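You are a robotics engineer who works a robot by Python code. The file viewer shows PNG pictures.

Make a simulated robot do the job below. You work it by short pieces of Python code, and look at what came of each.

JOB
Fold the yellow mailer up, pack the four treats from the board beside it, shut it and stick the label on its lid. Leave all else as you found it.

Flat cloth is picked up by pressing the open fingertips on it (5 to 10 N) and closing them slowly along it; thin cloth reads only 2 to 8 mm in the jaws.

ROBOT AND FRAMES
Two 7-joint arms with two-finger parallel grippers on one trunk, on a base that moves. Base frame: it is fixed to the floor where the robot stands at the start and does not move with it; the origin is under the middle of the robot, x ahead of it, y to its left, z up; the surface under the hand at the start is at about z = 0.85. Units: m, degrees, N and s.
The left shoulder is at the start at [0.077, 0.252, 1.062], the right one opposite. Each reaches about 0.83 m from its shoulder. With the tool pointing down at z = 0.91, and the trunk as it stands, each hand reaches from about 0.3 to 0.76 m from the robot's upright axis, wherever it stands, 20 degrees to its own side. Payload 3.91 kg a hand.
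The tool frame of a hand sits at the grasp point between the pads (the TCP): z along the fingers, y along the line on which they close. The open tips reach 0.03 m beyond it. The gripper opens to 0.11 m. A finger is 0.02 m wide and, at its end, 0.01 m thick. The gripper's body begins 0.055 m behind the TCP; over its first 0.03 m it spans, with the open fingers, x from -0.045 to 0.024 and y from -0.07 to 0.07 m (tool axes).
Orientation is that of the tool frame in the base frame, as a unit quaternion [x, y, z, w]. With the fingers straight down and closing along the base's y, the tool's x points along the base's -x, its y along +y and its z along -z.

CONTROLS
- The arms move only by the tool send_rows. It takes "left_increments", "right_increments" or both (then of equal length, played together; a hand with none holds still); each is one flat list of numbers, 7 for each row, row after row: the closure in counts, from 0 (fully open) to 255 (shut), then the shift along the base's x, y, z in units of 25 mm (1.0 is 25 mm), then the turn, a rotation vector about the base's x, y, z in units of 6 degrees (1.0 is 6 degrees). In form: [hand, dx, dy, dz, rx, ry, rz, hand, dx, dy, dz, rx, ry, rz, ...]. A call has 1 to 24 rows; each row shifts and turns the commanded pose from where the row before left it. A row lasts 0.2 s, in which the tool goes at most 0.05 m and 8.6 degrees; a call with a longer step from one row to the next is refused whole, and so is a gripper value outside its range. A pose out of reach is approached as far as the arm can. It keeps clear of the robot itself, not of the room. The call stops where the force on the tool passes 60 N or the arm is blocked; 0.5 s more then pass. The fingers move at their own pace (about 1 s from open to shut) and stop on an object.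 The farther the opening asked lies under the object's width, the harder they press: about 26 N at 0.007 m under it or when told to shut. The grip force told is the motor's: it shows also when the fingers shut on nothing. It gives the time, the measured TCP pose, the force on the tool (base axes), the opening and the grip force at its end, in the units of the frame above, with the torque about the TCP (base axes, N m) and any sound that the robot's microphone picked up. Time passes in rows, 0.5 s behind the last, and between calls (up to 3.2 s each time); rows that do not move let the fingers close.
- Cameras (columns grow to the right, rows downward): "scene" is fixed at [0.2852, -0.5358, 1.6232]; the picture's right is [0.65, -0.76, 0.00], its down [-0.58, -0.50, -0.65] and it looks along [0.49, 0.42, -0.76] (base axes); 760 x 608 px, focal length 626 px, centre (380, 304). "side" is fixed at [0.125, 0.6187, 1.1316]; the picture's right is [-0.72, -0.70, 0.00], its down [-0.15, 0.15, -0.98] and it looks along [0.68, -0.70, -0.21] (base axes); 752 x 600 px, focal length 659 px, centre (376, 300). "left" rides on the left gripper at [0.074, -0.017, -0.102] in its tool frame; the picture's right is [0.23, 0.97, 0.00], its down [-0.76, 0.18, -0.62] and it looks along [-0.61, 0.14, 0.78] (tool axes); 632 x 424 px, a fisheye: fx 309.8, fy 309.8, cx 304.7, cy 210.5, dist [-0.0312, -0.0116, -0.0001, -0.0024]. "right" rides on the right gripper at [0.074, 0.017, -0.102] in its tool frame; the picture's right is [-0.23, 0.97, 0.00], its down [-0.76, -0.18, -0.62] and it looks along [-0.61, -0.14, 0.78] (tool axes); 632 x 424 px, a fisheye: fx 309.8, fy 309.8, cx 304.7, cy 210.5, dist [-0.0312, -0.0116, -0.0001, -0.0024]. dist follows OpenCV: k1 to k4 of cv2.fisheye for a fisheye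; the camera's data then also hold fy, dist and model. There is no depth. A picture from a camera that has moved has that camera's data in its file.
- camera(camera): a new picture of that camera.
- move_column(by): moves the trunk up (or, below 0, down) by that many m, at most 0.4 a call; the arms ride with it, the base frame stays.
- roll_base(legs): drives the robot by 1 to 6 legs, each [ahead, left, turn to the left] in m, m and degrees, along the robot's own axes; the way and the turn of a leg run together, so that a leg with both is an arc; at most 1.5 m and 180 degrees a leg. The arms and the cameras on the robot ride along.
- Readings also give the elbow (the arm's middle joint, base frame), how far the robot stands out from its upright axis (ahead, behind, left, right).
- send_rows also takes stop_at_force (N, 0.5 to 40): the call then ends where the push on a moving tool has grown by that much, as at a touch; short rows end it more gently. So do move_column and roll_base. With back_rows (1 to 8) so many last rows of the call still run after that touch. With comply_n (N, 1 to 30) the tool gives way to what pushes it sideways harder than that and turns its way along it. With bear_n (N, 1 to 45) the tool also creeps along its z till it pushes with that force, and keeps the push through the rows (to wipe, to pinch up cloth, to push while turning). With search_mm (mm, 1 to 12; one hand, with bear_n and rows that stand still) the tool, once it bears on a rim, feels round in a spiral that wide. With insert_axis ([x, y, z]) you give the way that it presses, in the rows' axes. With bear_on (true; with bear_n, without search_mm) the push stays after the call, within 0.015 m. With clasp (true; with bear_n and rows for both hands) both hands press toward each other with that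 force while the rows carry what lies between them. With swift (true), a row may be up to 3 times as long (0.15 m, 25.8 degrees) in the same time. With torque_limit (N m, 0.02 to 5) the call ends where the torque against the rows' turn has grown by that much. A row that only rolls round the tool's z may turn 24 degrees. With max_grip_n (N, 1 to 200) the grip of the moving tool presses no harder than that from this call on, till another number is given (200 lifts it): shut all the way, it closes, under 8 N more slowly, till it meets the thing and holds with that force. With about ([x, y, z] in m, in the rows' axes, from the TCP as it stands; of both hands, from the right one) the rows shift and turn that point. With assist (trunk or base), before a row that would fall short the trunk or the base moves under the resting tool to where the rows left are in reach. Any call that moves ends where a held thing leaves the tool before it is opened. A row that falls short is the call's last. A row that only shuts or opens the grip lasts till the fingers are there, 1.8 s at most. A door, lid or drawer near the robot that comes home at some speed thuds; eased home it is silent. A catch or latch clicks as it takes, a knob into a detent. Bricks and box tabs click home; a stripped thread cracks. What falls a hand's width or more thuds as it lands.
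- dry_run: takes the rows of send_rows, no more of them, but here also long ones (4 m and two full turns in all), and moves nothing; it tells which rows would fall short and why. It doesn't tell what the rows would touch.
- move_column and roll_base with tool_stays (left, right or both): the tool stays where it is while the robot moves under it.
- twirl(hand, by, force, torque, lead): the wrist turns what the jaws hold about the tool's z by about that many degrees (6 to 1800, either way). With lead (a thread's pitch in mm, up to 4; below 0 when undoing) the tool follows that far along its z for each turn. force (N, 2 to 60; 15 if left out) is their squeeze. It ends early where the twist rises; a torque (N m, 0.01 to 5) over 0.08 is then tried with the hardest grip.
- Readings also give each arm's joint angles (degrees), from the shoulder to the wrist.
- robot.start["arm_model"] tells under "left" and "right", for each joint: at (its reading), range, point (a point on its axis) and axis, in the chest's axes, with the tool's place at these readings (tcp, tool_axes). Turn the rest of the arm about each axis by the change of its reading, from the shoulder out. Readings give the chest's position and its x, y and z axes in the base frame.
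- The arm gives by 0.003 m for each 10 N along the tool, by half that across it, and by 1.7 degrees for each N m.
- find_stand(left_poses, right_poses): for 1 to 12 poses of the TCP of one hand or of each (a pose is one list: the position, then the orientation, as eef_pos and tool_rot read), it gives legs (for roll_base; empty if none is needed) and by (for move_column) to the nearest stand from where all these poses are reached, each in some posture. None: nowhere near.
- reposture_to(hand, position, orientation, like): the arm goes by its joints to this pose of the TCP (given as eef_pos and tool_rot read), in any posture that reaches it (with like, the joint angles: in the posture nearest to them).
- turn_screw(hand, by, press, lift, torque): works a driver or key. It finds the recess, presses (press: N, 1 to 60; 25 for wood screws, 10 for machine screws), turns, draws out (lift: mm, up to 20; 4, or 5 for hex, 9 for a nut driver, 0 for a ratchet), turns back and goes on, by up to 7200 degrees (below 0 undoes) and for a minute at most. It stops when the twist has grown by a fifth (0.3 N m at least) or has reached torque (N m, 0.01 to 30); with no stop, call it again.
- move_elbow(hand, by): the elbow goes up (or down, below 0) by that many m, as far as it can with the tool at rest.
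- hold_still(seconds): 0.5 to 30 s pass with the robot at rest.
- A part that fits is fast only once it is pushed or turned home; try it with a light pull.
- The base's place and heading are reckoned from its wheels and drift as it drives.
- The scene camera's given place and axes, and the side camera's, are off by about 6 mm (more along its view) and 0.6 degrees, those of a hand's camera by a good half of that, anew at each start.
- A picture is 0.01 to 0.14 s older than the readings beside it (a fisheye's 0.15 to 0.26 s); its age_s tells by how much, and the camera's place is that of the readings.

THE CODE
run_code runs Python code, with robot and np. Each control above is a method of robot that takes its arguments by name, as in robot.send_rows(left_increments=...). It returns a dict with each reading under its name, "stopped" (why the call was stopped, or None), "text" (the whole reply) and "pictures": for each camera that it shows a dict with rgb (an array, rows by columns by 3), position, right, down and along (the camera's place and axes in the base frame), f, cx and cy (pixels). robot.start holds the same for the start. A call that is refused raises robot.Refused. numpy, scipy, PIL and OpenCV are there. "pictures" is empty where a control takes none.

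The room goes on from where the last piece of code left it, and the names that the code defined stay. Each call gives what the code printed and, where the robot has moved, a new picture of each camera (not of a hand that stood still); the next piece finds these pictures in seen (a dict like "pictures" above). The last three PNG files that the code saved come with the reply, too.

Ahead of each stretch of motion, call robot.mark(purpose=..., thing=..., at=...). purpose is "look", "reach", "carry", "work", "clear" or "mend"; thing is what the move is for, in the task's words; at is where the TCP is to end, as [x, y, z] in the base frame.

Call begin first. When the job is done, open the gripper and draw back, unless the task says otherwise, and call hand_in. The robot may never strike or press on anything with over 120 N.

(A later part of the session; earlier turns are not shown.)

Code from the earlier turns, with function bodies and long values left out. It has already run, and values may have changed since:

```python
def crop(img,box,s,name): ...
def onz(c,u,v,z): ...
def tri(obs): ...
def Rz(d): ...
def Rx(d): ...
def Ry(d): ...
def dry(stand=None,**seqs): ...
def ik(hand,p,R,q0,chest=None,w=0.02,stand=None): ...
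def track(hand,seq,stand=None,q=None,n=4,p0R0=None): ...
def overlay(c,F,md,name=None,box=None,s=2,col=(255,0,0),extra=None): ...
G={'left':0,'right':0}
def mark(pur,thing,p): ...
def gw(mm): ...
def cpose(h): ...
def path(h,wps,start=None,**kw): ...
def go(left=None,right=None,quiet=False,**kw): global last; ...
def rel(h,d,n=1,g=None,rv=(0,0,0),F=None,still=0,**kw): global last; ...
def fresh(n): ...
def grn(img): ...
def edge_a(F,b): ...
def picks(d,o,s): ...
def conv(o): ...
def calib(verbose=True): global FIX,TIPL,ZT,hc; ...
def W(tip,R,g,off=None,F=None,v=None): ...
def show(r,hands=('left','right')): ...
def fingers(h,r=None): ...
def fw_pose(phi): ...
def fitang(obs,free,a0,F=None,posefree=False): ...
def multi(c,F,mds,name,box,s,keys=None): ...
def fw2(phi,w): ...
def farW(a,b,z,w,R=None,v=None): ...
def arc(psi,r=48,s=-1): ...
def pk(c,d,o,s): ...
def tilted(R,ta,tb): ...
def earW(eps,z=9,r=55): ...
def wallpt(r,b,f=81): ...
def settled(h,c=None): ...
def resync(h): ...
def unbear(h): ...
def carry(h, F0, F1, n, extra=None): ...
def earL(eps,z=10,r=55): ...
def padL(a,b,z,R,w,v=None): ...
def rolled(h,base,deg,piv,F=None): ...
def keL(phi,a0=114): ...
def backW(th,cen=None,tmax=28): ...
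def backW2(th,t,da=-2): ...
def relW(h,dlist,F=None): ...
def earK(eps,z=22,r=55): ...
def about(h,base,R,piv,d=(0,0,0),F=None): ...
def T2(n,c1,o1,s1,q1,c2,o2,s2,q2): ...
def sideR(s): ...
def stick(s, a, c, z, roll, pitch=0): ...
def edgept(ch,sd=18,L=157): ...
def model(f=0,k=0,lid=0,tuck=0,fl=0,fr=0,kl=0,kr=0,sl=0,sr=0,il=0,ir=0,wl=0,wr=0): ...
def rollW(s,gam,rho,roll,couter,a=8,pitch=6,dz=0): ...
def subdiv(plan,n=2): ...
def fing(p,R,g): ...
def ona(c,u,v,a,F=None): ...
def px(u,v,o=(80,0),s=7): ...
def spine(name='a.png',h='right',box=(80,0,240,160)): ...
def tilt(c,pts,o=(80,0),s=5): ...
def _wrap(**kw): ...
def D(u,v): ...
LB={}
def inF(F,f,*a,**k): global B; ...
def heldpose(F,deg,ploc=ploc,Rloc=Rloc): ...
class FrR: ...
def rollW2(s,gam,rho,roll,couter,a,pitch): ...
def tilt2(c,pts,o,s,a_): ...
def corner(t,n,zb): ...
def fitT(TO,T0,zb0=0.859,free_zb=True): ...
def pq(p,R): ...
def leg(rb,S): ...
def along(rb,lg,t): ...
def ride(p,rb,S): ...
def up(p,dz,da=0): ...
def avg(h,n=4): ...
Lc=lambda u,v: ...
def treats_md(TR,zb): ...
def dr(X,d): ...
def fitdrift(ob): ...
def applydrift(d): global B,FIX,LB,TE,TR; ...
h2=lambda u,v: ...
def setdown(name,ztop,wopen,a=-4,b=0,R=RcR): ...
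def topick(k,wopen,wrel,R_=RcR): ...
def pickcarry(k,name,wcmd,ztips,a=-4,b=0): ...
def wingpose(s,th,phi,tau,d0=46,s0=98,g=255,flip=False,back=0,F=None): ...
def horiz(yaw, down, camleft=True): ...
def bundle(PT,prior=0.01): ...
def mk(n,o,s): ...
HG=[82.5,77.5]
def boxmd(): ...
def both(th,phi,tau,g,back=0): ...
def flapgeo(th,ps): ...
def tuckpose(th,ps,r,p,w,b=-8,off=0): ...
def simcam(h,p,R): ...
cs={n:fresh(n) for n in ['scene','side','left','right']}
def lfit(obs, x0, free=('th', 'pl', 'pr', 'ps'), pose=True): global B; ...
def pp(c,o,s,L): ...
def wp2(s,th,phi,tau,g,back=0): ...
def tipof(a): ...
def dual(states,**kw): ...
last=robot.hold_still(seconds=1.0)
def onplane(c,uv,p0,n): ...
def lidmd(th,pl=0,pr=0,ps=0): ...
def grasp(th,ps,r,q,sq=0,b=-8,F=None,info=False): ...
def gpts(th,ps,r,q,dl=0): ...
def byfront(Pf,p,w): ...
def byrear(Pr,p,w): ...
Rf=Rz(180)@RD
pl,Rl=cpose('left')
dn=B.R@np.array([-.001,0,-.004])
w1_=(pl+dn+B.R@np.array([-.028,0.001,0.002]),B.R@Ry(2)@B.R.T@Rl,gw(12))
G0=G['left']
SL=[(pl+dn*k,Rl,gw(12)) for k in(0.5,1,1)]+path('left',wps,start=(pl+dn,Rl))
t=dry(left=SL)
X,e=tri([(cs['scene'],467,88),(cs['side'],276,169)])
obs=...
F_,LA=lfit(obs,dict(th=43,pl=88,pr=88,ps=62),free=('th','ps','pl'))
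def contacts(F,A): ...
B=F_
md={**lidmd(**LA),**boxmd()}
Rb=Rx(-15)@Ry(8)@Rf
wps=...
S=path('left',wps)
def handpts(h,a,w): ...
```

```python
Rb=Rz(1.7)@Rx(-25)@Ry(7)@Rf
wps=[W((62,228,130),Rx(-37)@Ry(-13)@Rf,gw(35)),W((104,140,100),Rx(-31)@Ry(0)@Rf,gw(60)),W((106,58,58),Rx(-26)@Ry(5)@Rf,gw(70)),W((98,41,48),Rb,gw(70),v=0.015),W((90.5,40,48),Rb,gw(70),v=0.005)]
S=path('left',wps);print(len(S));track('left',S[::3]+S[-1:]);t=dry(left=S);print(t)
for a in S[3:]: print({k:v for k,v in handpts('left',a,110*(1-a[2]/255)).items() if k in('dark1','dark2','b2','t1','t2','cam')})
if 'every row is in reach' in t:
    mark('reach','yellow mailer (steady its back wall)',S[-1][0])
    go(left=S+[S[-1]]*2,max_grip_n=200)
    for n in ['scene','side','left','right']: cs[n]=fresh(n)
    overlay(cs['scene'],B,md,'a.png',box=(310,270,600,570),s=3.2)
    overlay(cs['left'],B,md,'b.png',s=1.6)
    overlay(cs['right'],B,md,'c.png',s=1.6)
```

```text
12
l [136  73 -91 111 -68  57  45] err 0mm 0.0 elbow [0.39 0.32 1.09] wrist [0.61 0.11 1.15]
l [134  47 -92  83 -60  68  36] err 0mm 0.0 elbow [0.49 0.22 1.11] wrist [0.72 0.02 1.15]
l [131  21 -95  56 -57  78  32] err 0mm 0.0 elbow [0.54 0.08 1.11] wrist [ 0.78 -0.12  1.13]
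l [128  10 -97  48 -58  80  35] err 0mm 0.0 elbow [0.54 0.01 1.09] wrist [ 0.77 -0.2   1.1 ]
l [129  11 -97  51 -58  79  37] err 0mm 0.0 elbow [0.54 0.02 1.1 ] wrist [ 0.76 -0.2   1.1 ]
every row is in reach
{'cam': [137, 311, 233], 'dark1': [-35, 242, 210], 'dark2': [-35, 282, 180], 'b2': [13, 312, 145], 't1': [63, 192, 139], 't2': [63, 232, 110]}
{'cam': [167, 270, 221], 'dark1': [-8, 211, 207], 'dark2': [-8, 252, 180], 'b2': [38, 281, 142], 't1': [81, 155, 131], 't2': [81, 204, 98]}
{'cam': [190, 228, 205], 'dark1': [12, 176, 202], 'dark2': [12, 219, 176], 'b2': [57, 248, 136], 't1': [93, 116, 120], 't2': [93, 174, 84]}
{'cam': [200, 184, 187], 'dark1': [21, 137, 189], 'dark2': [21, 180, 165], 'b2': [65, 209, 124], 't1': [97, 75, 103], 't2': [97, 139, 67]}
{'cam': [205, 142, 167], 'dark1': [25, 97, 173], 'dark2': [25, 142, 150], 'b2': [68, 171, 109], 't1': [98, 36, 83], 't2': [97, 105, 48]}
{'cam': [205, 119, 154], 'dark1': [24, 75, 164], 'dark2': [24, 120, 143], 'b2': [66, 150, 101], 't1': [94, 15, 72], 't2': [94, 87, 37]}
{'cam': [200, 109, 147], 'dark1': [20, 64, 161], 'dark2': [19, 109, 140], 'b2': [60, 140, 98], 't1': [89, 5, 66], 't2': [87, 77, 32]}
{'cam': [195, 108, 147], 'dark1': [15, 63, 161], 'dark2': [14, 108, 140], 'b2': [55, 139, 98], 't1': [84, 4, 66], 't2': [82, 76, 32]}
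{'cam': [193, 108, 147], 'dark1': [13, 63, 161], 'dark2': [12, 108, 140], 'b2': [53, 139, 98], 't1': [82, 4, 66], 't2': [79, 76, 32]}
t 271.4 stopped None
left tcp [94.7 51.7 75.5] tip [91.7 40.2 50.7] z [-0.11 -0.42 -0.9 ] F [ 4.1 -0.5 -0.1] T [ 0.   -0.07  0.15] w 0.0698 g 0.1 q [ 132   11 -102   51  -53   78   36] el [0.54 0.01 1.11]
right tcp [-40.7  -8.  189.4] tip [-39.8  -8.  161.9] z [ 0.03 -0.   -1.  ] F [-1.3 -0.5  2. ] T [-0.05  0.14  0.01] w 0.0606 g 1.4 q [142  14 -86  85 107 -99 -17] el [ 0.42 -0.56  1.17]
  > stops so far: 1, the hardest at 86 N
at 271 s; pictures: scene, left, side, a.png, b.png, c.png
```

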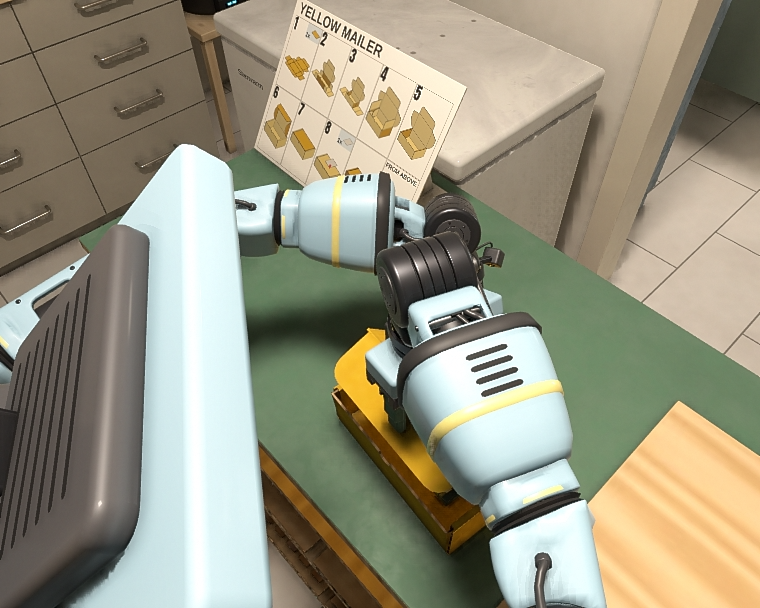

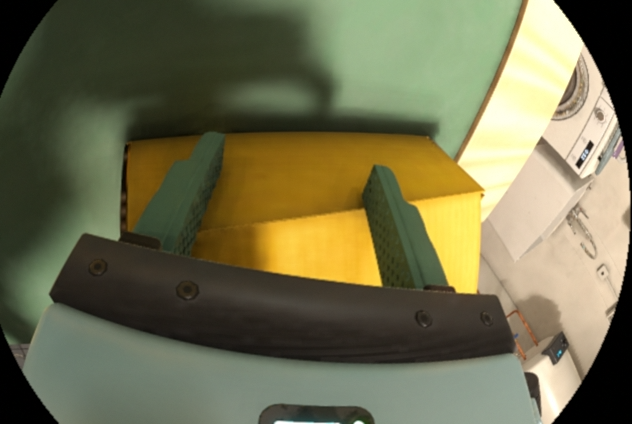

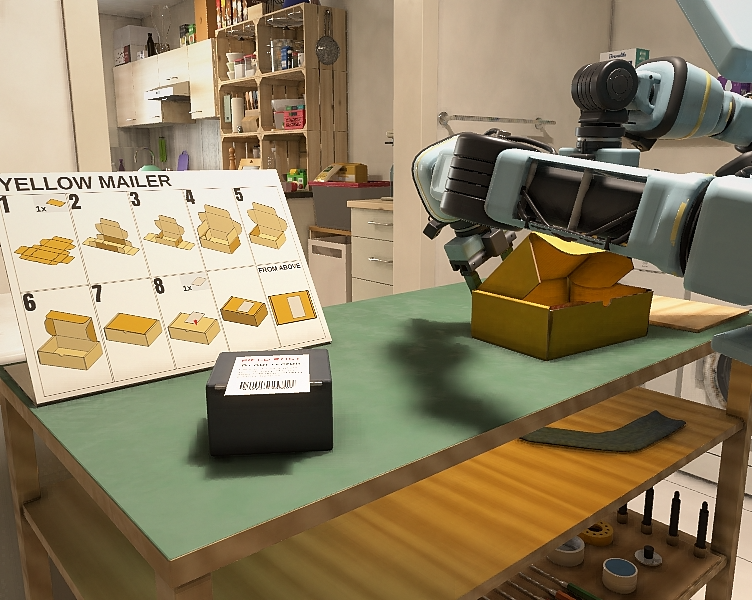

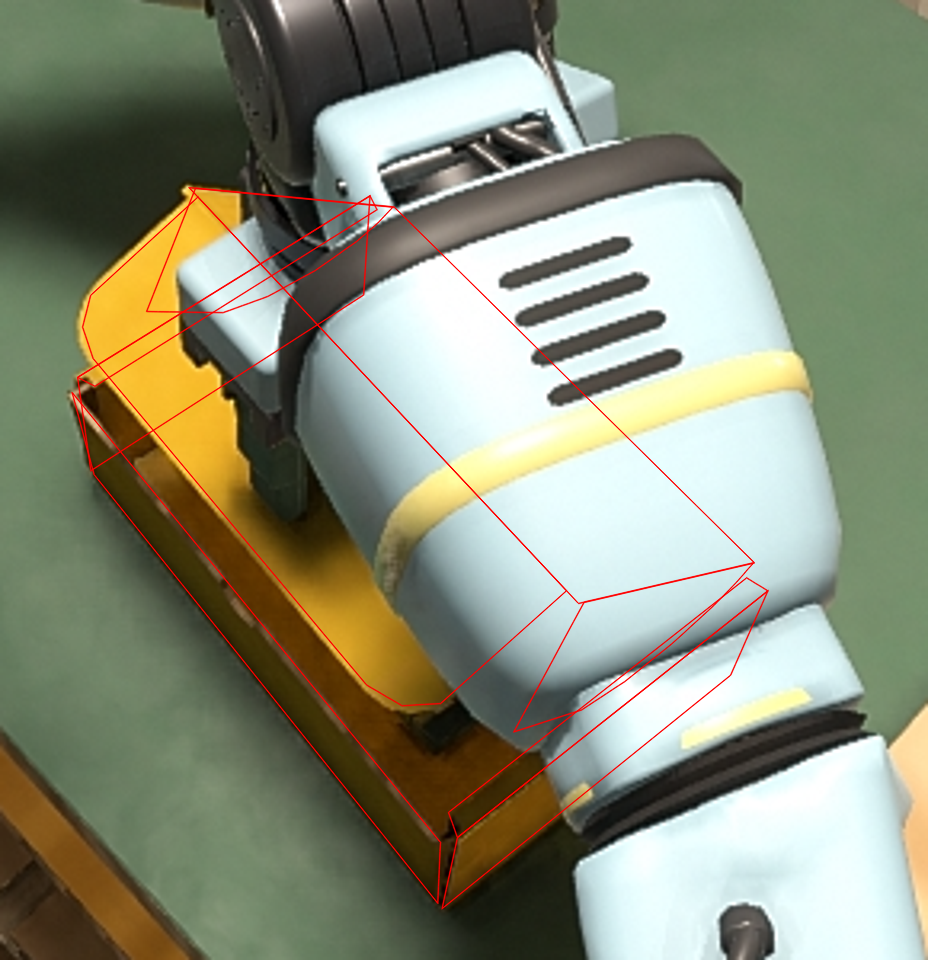

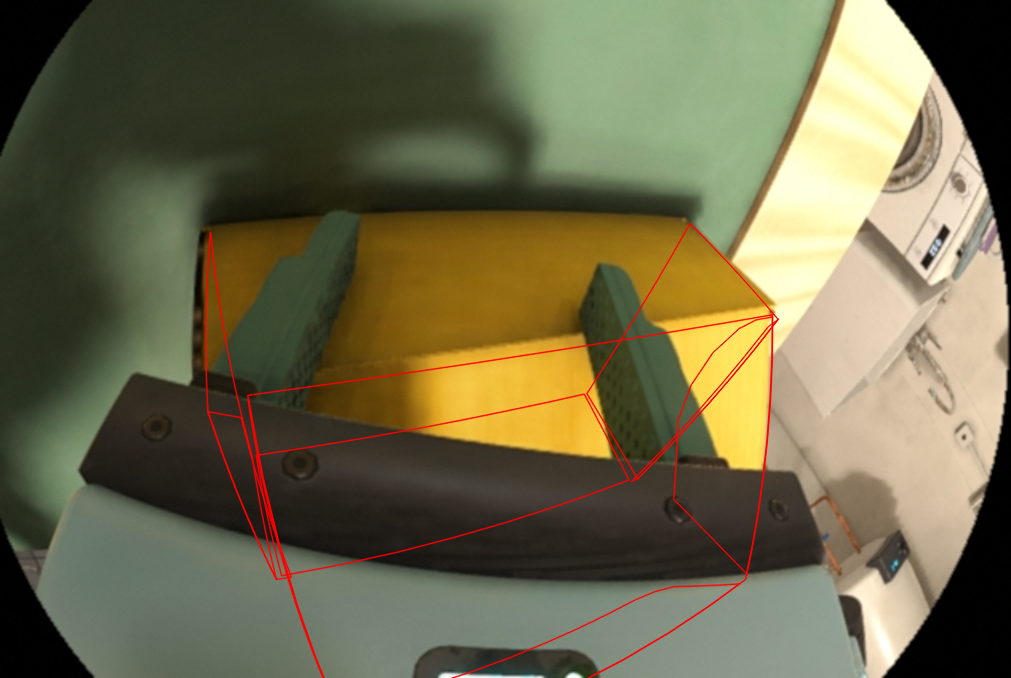

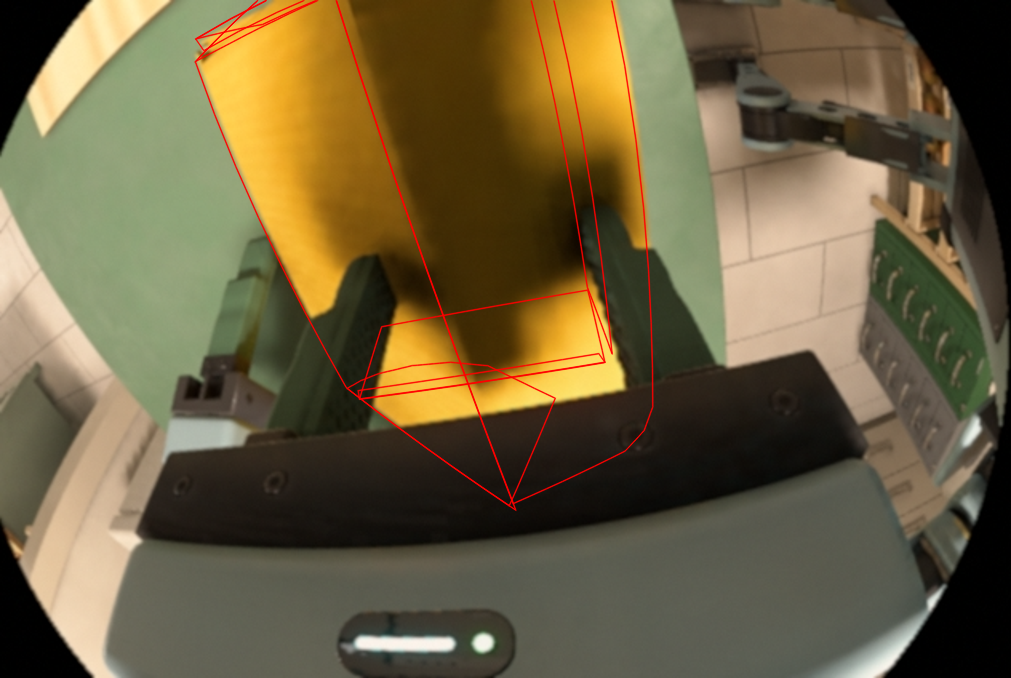

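```python
from scipy.optimize import brentq
WJ=60.0;BR=-7.5
def fpose(th,ps,r,gap,w=WJ,info=True):
    h,t,n=flapgeo(th,ps);a=np.radians(th);no=np.array([np.sin(a),np.cos(a)]);Pf=h+t*r+n*1.25
    f=lambda p:(Pf+(w+2)*np.array([np.cos(np.radians(p)),np.sin(np.radians(p))])-h)@no-1.25-gap
    p=brentq(f,-th-5,85-th);Pr=Pf+(w+2)*np.array([np.cos(np.radians(p)),np.sin(np.radians(p))])
    if info: print('th %.0f ps %.0f p %.1f'%(th,ps,p),'front',Pf.round(1),'rear',Pr.round(1),'q %.0f'%((h-Pr)@[-np.cos(a),np.sin(a)]),'tip',(h+t*69.5).round(1))
    a_=byfront(Pf,p,w);return (a_[0],a_[1],G['right'])
print(G,last['right_grip_width']);pc,Rc=cpose('right');print(B.inv(pc+Rc@np.array([0,.031,.0275])).round(1))
wps=[fpose(*a) for a in((42.3,70,47.5,2),(42,81,47.5,3),(41,92,47.5,3.5),(38,101,47.5,3.5),(34.5,104,47.5,3.5),(31,104,47.5,3.5))]
S=path('right',wps,v=0.008,w=4);t=dry(right=S);print(len(S),t)
if 'every row is in reach' in t:
    mark('work','yellow mailer (fold the tuck flap, lower the lid)',S[-1][0])
    go(right=S+[S[-1]]*2)
    for n in ['scene','side','left','right']: cs[n]=fresh(n)
    print(B.inv(fingers('right')).round(1)[[0,4]])
    md={**lidmd(31,87,87,99),**boxmd()}
    overlay(cs['scene'],B,md,'a.png',box=(310,270,600,570),s=3.2)
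    overlay(cs['side'],B,md,'b.png',box=(440,190,680,380),s=4)
    overlay(cs['right'],B,md,'c.png',s=1.6)
```

```text
{'left': 93, 'right': 116} 0.0606
[-68.5  -6.3 162.9]
th 42 ps 70 p 7.6 front [-68.9 155.5] rear [ -7.4 163.7] q 22 tip [-87.8 144.1]
th 42 ps 81 p 13.3 front [-64.4 146.9] rear [ -4.1 161.2] q 27 tip [-80.8 132.1]
th 41 ps 92 p 16.5 front [-59.3 137.8] rear [  0.2 155.4] q 34 tip [-72.2 119.9]
th 38 ps 101 p 18.4 front [-56.  126.2] rear [  2.8 145.8] q 42 tip [-64.9 106.1]
th 34 ps 104 p 21.1 front [-56.5 116.7] rear [  1.4 139. ] q 45 tip [-63.   95.7]
th 31 ps 104 p 24.6 front [-58.6 108.2] rear [ -2.2 133.9] q 45 tip [-63.8  86.7]
9 every row is in reach
t 274.2 stopped None
left tcp [94.  50.  76.4] tip [91.  38.4 51.6] z [-0.11 -0.42 -0.9 ] F [ 3.2 -0.1  0. ] T [-0.   -0.04  0.08] w 0.0698 g 0.0 q [ 131   10 -102   51  -53   78   36] el [0.54 0.01 1.11]
right tcp [-42.4  -9.2 142.6] tip [-30.7  -9.2 117.7] z [ 0.42 -0.   -0.91] F [-2.8 -2.2  2.3] T [-0.05  0.11  0.04] w 0.0605 g 0.5 q [142  19 -93 107  84 -87  -2] el [ 0.41 -0.58  1.17]
  > stops so far: 1, the hardest at 86 N
[[-59.1   0.5 104.4]
 [ -2.5   1.  130.9]]
at 274 s; pictures: scene, right, side, a.png, b.png, c.png
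```

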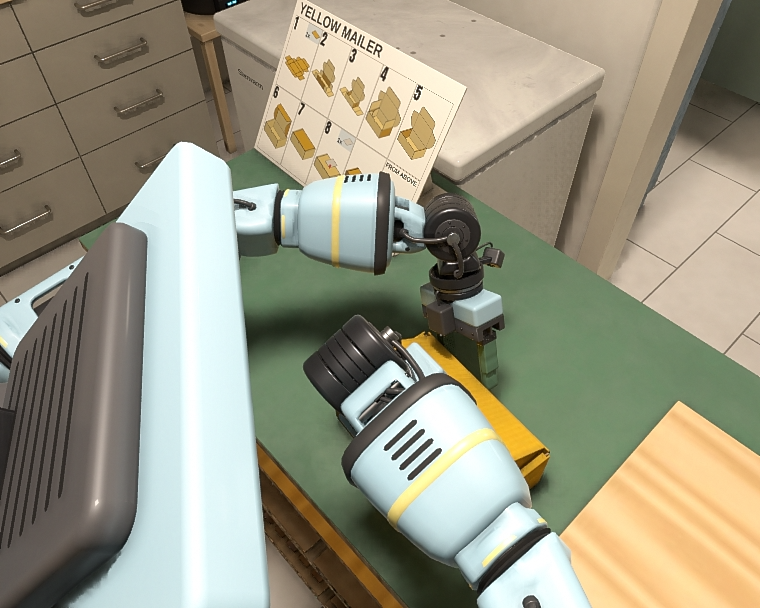

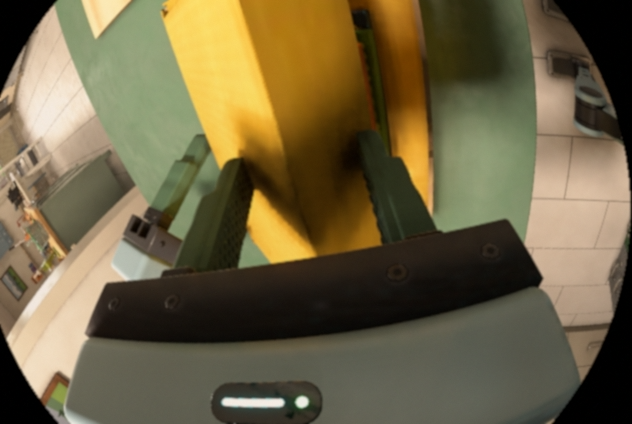

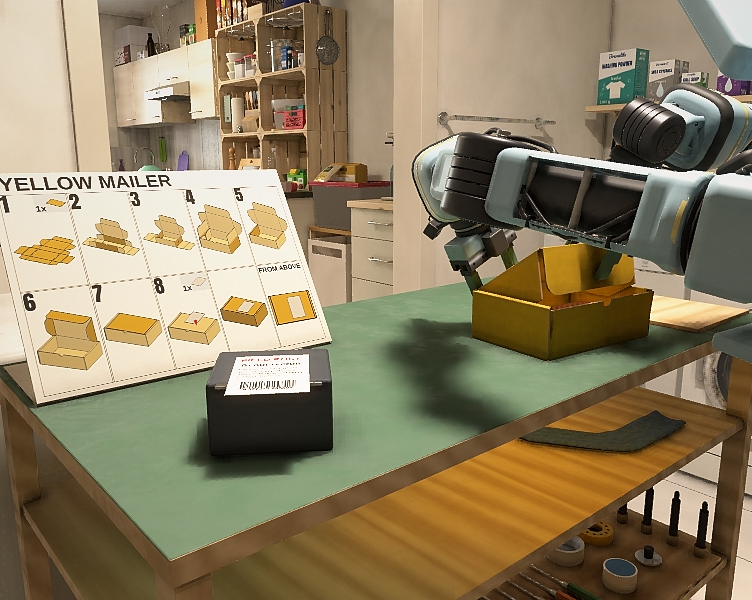

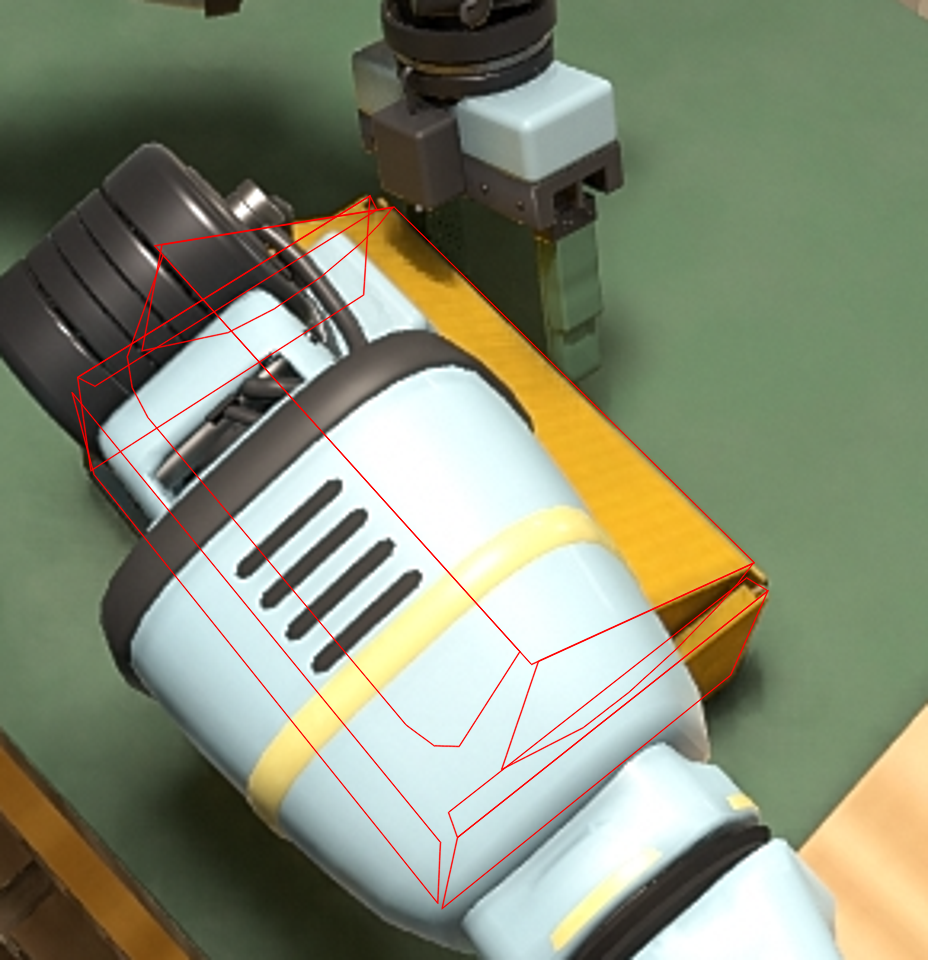

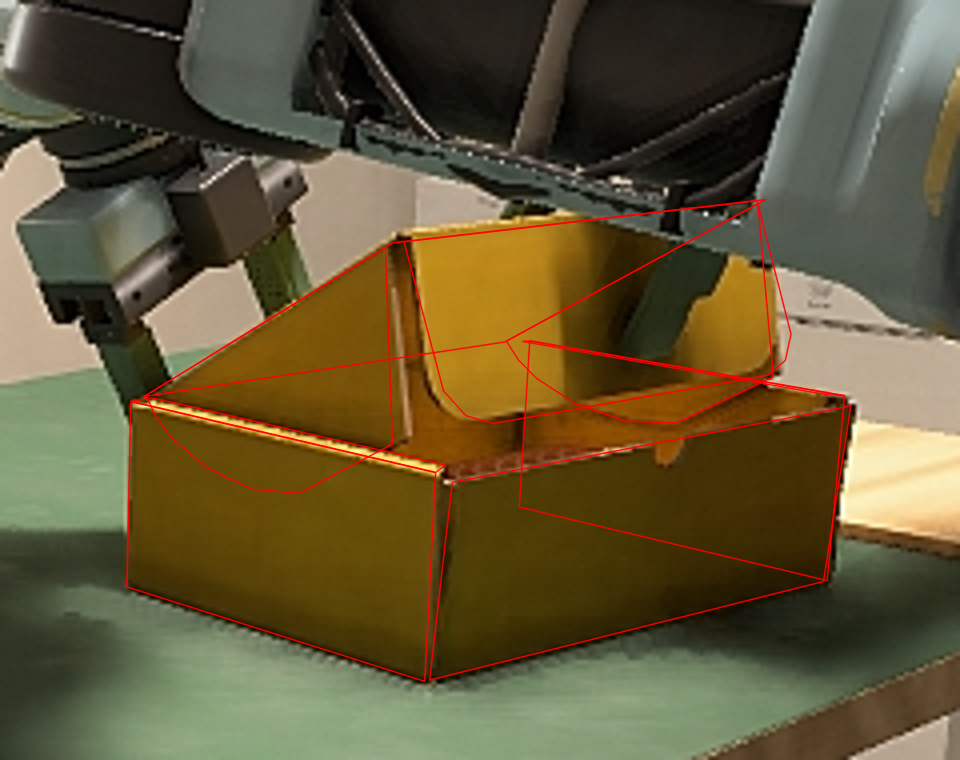

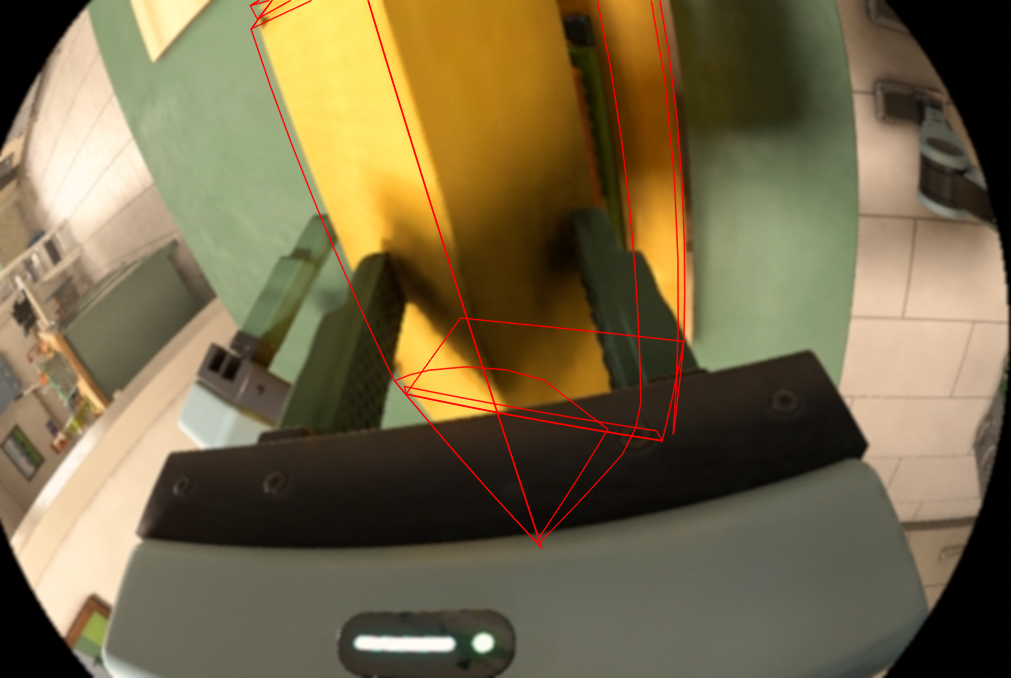

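```python
resync('right');pc,Rc=cpose('right');print(B.inv(pc+Rc@np.array([0,.031,.0275])).round(1))
def rpose(th,s,p,w=WJ):
    a=np.radians(th);Pr=np.array(HG)+s*np.array([-np.cos(a),np.sin(a)])+1.25*np.array([np.sin(a),np.cos(a)]);x=byrear(Pr,p,w)
    print('th',th,'p',p,'rear',Pr.round(1),'front',(Pr-(w+2)*np.array([np.cos(np.radians(p)),np.sin(np.radians(p))])).round(1));return (x[0],x[1],G['right'])
BR=-9
wps=[fpose(*a) for a in((27,103,51,2),(23,100,50.5,0.5))]+[rpose(19,107,26),rpose(15,107,15),rpose(8,107,3),rpose(2,107,-3),rpose(-2,107,-4)]
S=path('right',wps,v=0.008,w=5);t=dry(right=S);print(len(S),t)
print([tuple(B.inv(a[0]+a[1]@np.array([0,.041,.0275]))[[0,2]].round().astype(int).tolist()) for a in S])
if 'every row is in reach' in t:
    mark('work','yellow mailer (tuck the flap in, shut the lid)',S[-1][0])
    go(right=S+[S[-1]]*2,stop_at_force=20)
    for n in ['scene','side','left','right']: cs[n]=fresh(n)
    print(B.inv(fingers('right')).round(1)[[0,4]])
    md={**lidmd(0,87,87,77),**boxmd()}
    overlay(cs['scene'],B,md,'a.png',box=(310,270,600,570),s=3.2)
    overlay(cs['side'],B,md,'b.png',box=(440,190,680,380),s=4)
    overlay(cs['right'],B,md,'c.png',s=1.6)
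```

```text
[-59.3  -8.9 105.9]
th 27 ps 103 p 32.1 front [-62.   95.1] rear [ -9.5 128. ] q 42 tip [-65.3  76.8]
th 23 ps 100 p 33.5 front [-65.4  86. ] rear [-13.7 120.2] q 42 tip [-68.4  67.2]
th 19 p 26 rear [-18.3 113.5] front [-74.   86.3]
th 15 p 15 rear [-20.5 106.4] front [-80.4  90.4]
th 8 p 3 rear [-23.3  93.6] front [-85.2  90.4]
th 2 p -3 rear [-24.4  82.5] front [-86.3  85.7]
th -2 p -4 rear [-24.5  75. ] front [-86.3  79.3]
12 every row is in reach
[(-70, 97), (-71, 89), (-73, 81), (-79, 81), (-84, 83), (-87, 85), (-90, 88), (-93, 90), (-95, 90), (-96, 89), (-96, 84), (-96, 80)]
t 277.5 stopped None
left tcp [93.5 50.  76. ] tip [90.4 38.5 51.2] z [-0.11 -0.42 -0.9 ] F [0.6 0.1 0.1] T [ 0.01 -0.02  0.03] w 0.0698 g 0.1 q [ 131   10 -102   51  -53   78   36] el [0.54 0.01 1.11]
right tcp [-50.8 -10.7 104.8] tip [-52.5 -10.8  77.3] z [-0.06 -0.   -1.  ] F [-1.9  1.4  3.4] T [ 0.03 -0.09  0.01] w 0.0594 g 0.0 q [134  16 -91  90 105 -94 -15] el [ 0.42 -0.57  1.13]
  > stops so far: 1, the hardest at 86 N
[[-83.2  -0.8  79.3]
 [-21.9  -0.8  75.3]]
at 278 s; pictures: scene, right, side, a.png, b.png, c.png
```

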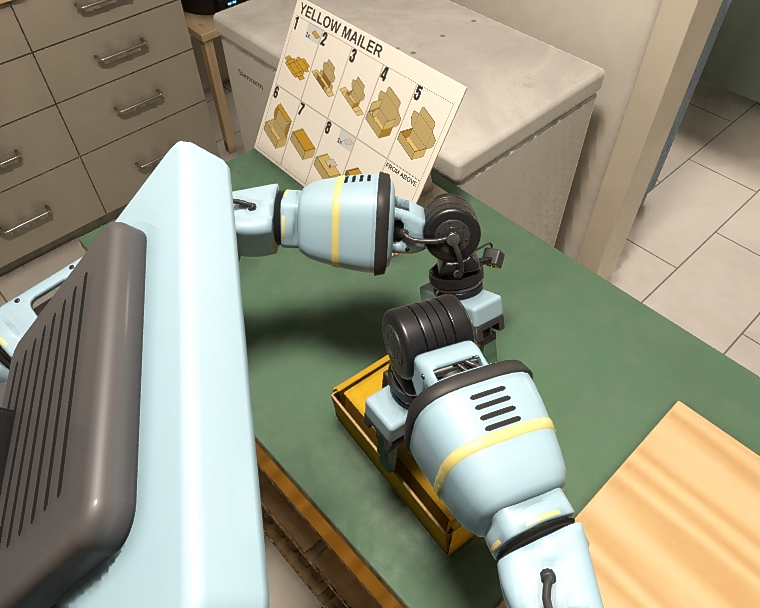

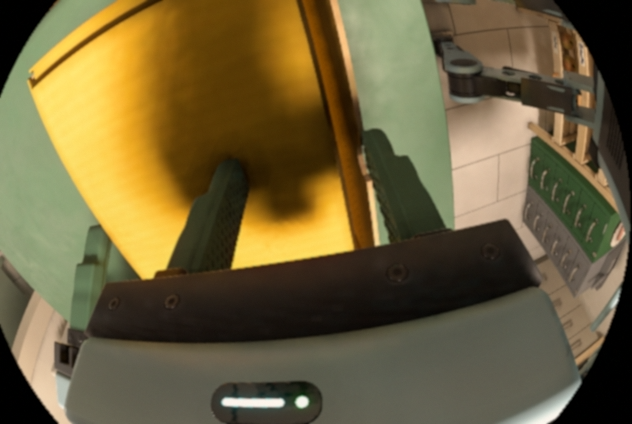

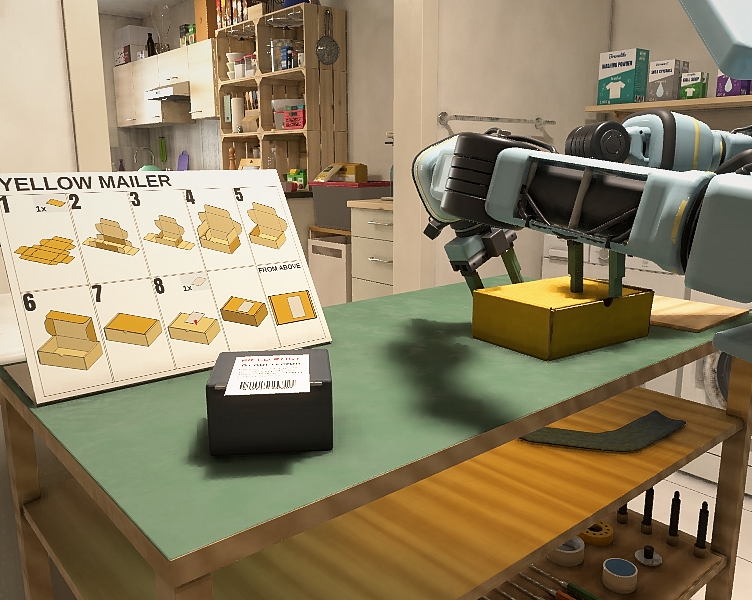

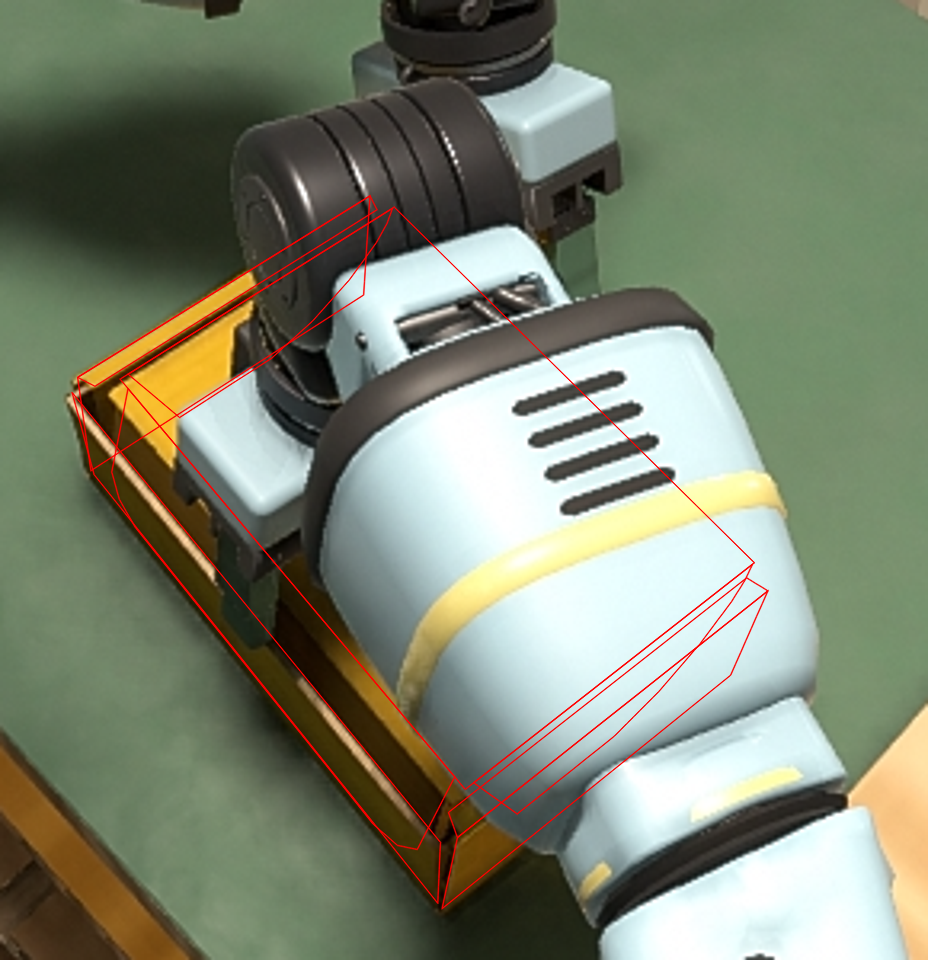

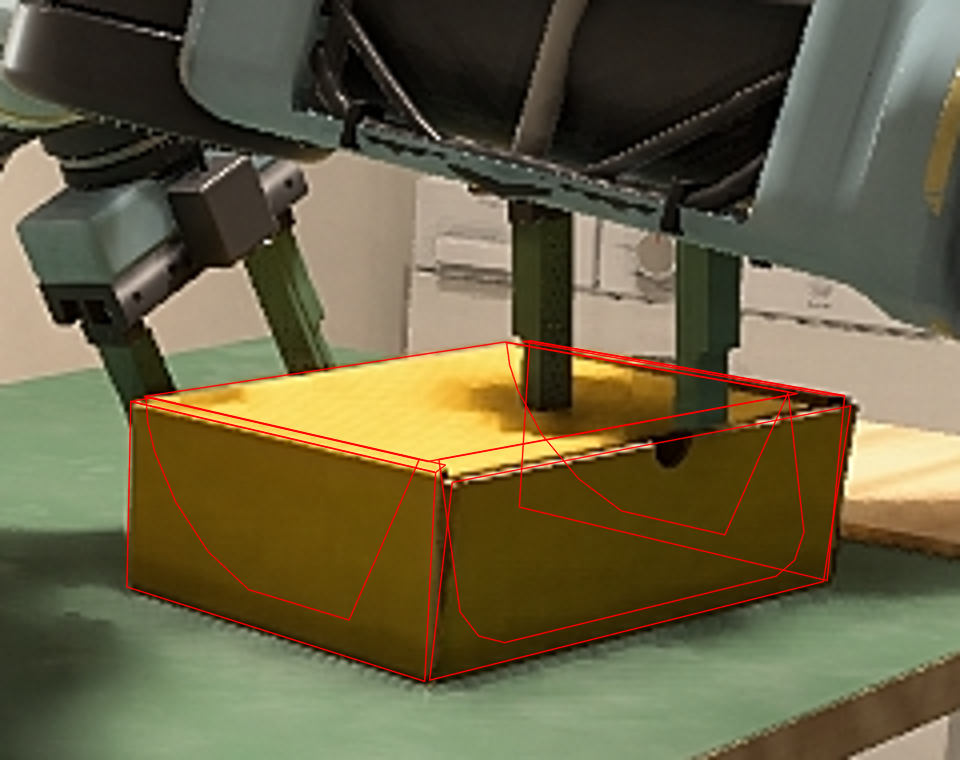

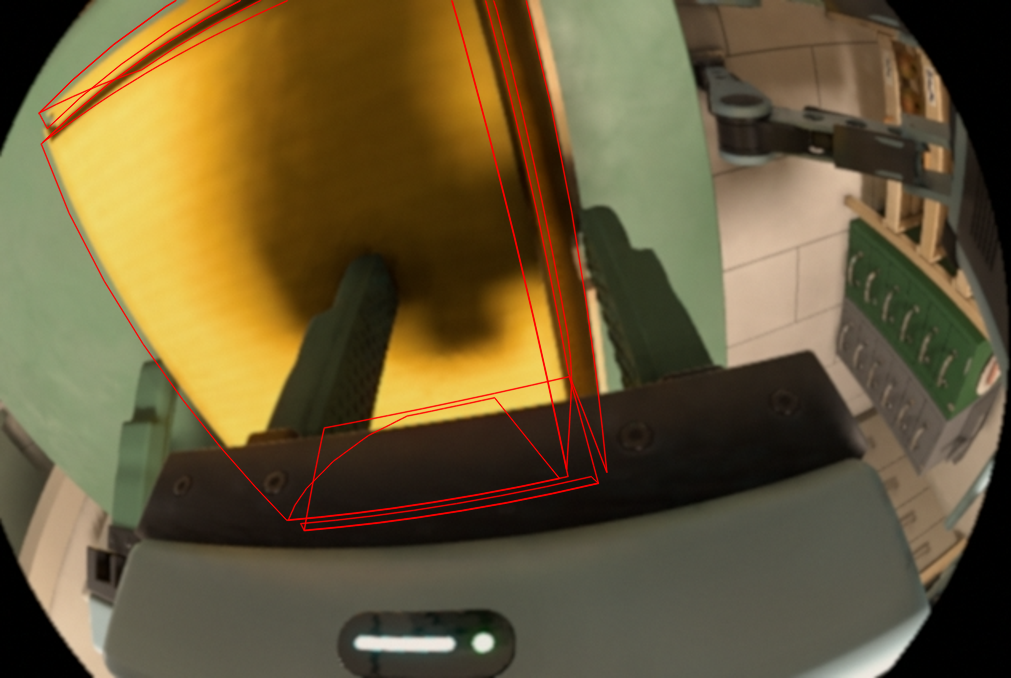

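```python
pc,Rc=cpose('right')
mark('clear','yellow mailer (lid)',pc+[0,0,0.014])
rel('right',(0,0,14),n=4,still=3)
for n in ['scene','side','left','right']: cs[n]=fresh(n)
print(B.inv(fingers('right')).round(1)[[0,4]])
cs['side']['rgb']=avg('side',3)
overlay(cs['side'],B,{k:md[k] for k in('lid','top1','top-1','front')},'b.png',box=(460,250,670,370),s=4.6)
crop(cs['side']['rgb'],(460,250,670,370),4.6,'a.png')
overlay(cs['right'],B,{k:md[k] for k in('lid','top1','top-1','front')},'c.png',s=1.6)
```

```text
t 279.0 stopped None
right tcp [-53.9 -10.4 117.6] tip [-55.6 -10.5  90.1] z [-0.06 -0.   -1.  ] F [-0.4 -0.2  1.3] T [ 0.02 -0.02  0.03] w 0.0603 g 0.1 q [135  16 -90  90 106 -95 -15] el [ 0.42 -0.57  1.14]
  > stops so far: 1, the hardest at 86 N
[[-86.7  -0.5  92.1]
 [-24.5  -0.6  88.1]]
at 279 s; pictures: scene, right, side, b.png, a.png, c.png
```

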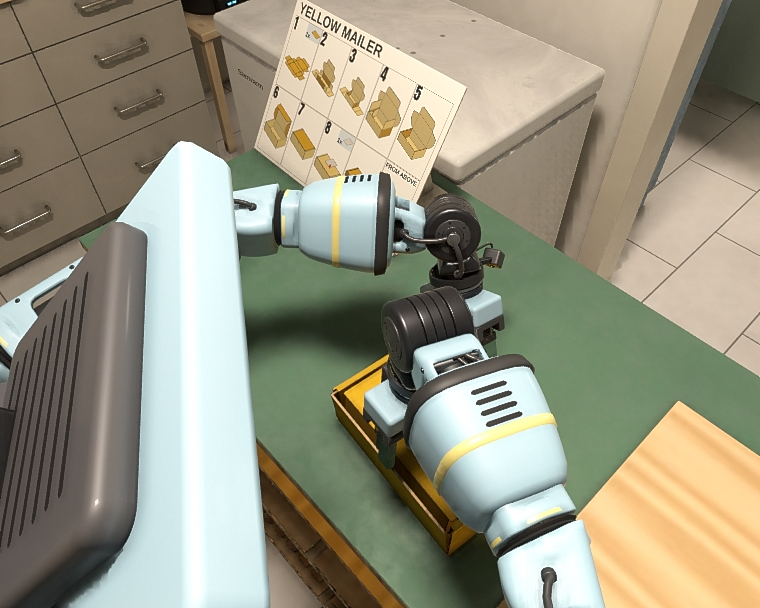

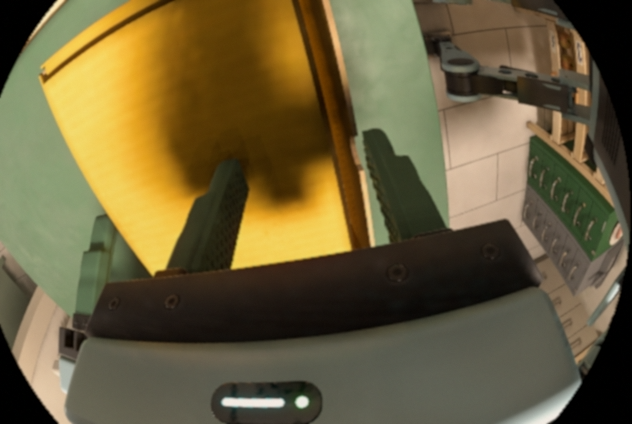

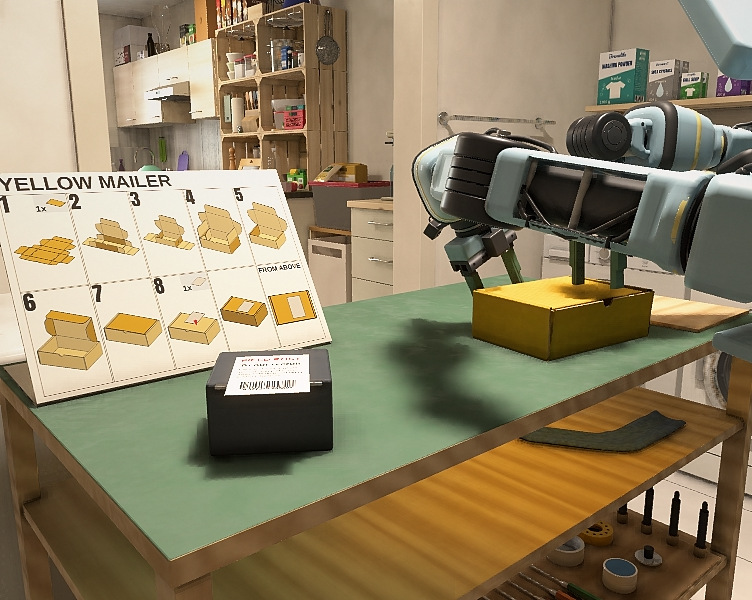

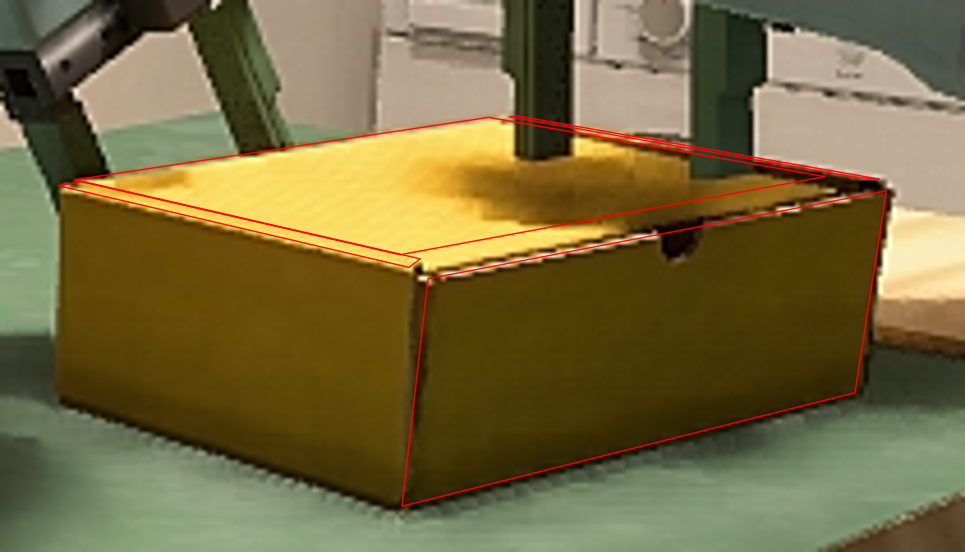

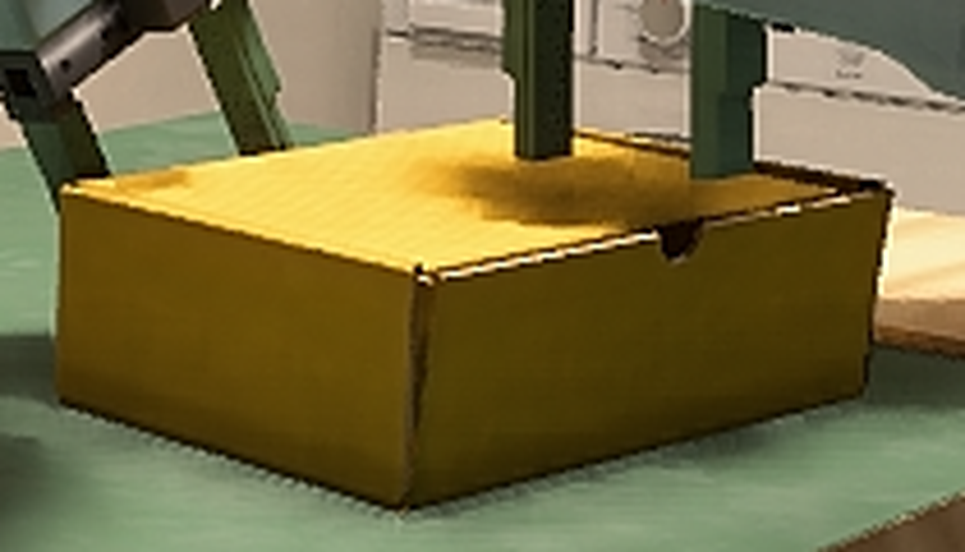

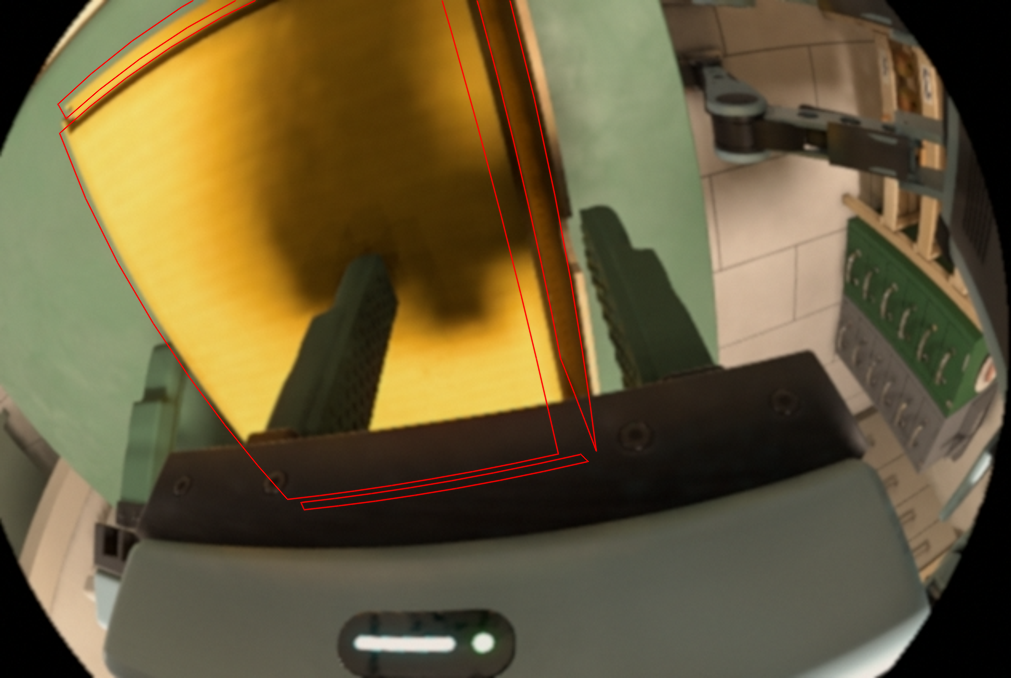

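```python
cs['side']['rgb']=avg('side',4)
box=(190,335,350,465)
im=overlay(cs['side'],B,{},'a.png',box=box,s=6,extra=np.array([LB[k] for k in LB]))
for k in LB: print(k,LB[k].round(4))
for dy in(0,10,-10):
  for dip in(12,20,30):
    R=horiz(B.yaw+dy,dip);tipp=B.p((-30,0,78+8+90*np.sin(np.radians(dip))*0.7));p=tipp-R[:,2]*0.0275
    q,err,pts=ik('left',p,R,np.array([135,20,-110,135,20,-100,0.]))
    q2,err2,pts2=ik('left',p,R,np.array([145,20,-110,135,-150,100,40.]))
    print(dy,dip,np.round(q).astype(int),np.round(err,3),np.round(q2).astype(int),np.round(err2,3))
```

```text
lab_TL [0.6936 0.2527 0.9286]
lab_TR [0.6448 0.192  0.9285]
lab_BL [0.6108 0.3231 0.9244]
d_TL [0.7263 0.2518 0.9265]
d_TR [0.6519 0.1611 0.9267]
d_BL [0.6428 0.3205 0.9263]
lab_BR [0.5575 0.2636 0.9258]
d_BR [0.5698 0.2263 0.9261]
bar_R [0.5694 0.2392 0.9257]
bar_L [0.6334 0.3167 0.9249]
0 12 [ 139    2 -115  123   26 -107   35] [0.    0.017] [ 112   10  -94  125 -164  113  172] [ 0.046 22.864]
0 20 [ 142    5 -110  123   36 -101   32] [0.    0.013] [ 109    9  -85  124 -164  114  172] [ 0.022 11.481]
0 30 [ 143    8 -104  121   47  -95   26] [0.    0.009] [ 107    8  -75  121 -161  115  172] [0.004 1.245]
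10 12 [ 142   -5 -116  117   38 -111   43] [0.    0.021] [ 111    4  -94  119 -164  115  172] [ 0.052 26.862]
10 20 [ 145   -2 -112  117   46 -105   39] [0.    0.016] [ 109    3  -85  118 -164  115  172] [ 0.038 17.986]
10 30 [ 147    2 -106  115   55  -98   33] [0.   0.01] [ 107    2  -75  116 -164  115  172] [ 0.034 11.037]
-10 12 [ 126   14 -106  129    9 -101   17] [0.    0.014] [ 112   17  -94  130 -164  102  172] [ 0.052 20.389]
-10 20 [ 136   13 -107  128   26  -94   22] [0.    0.009] [ 110   16  -85  128 -164  103  172] [0.018 7.36 ]
-10 30 [ 139   15 -100  126   40  -89   16] [0.    0.006] [ 106   13  -72  125 -160  107  166] [0.   0.04]
at 279 s; pictures: a.png
```

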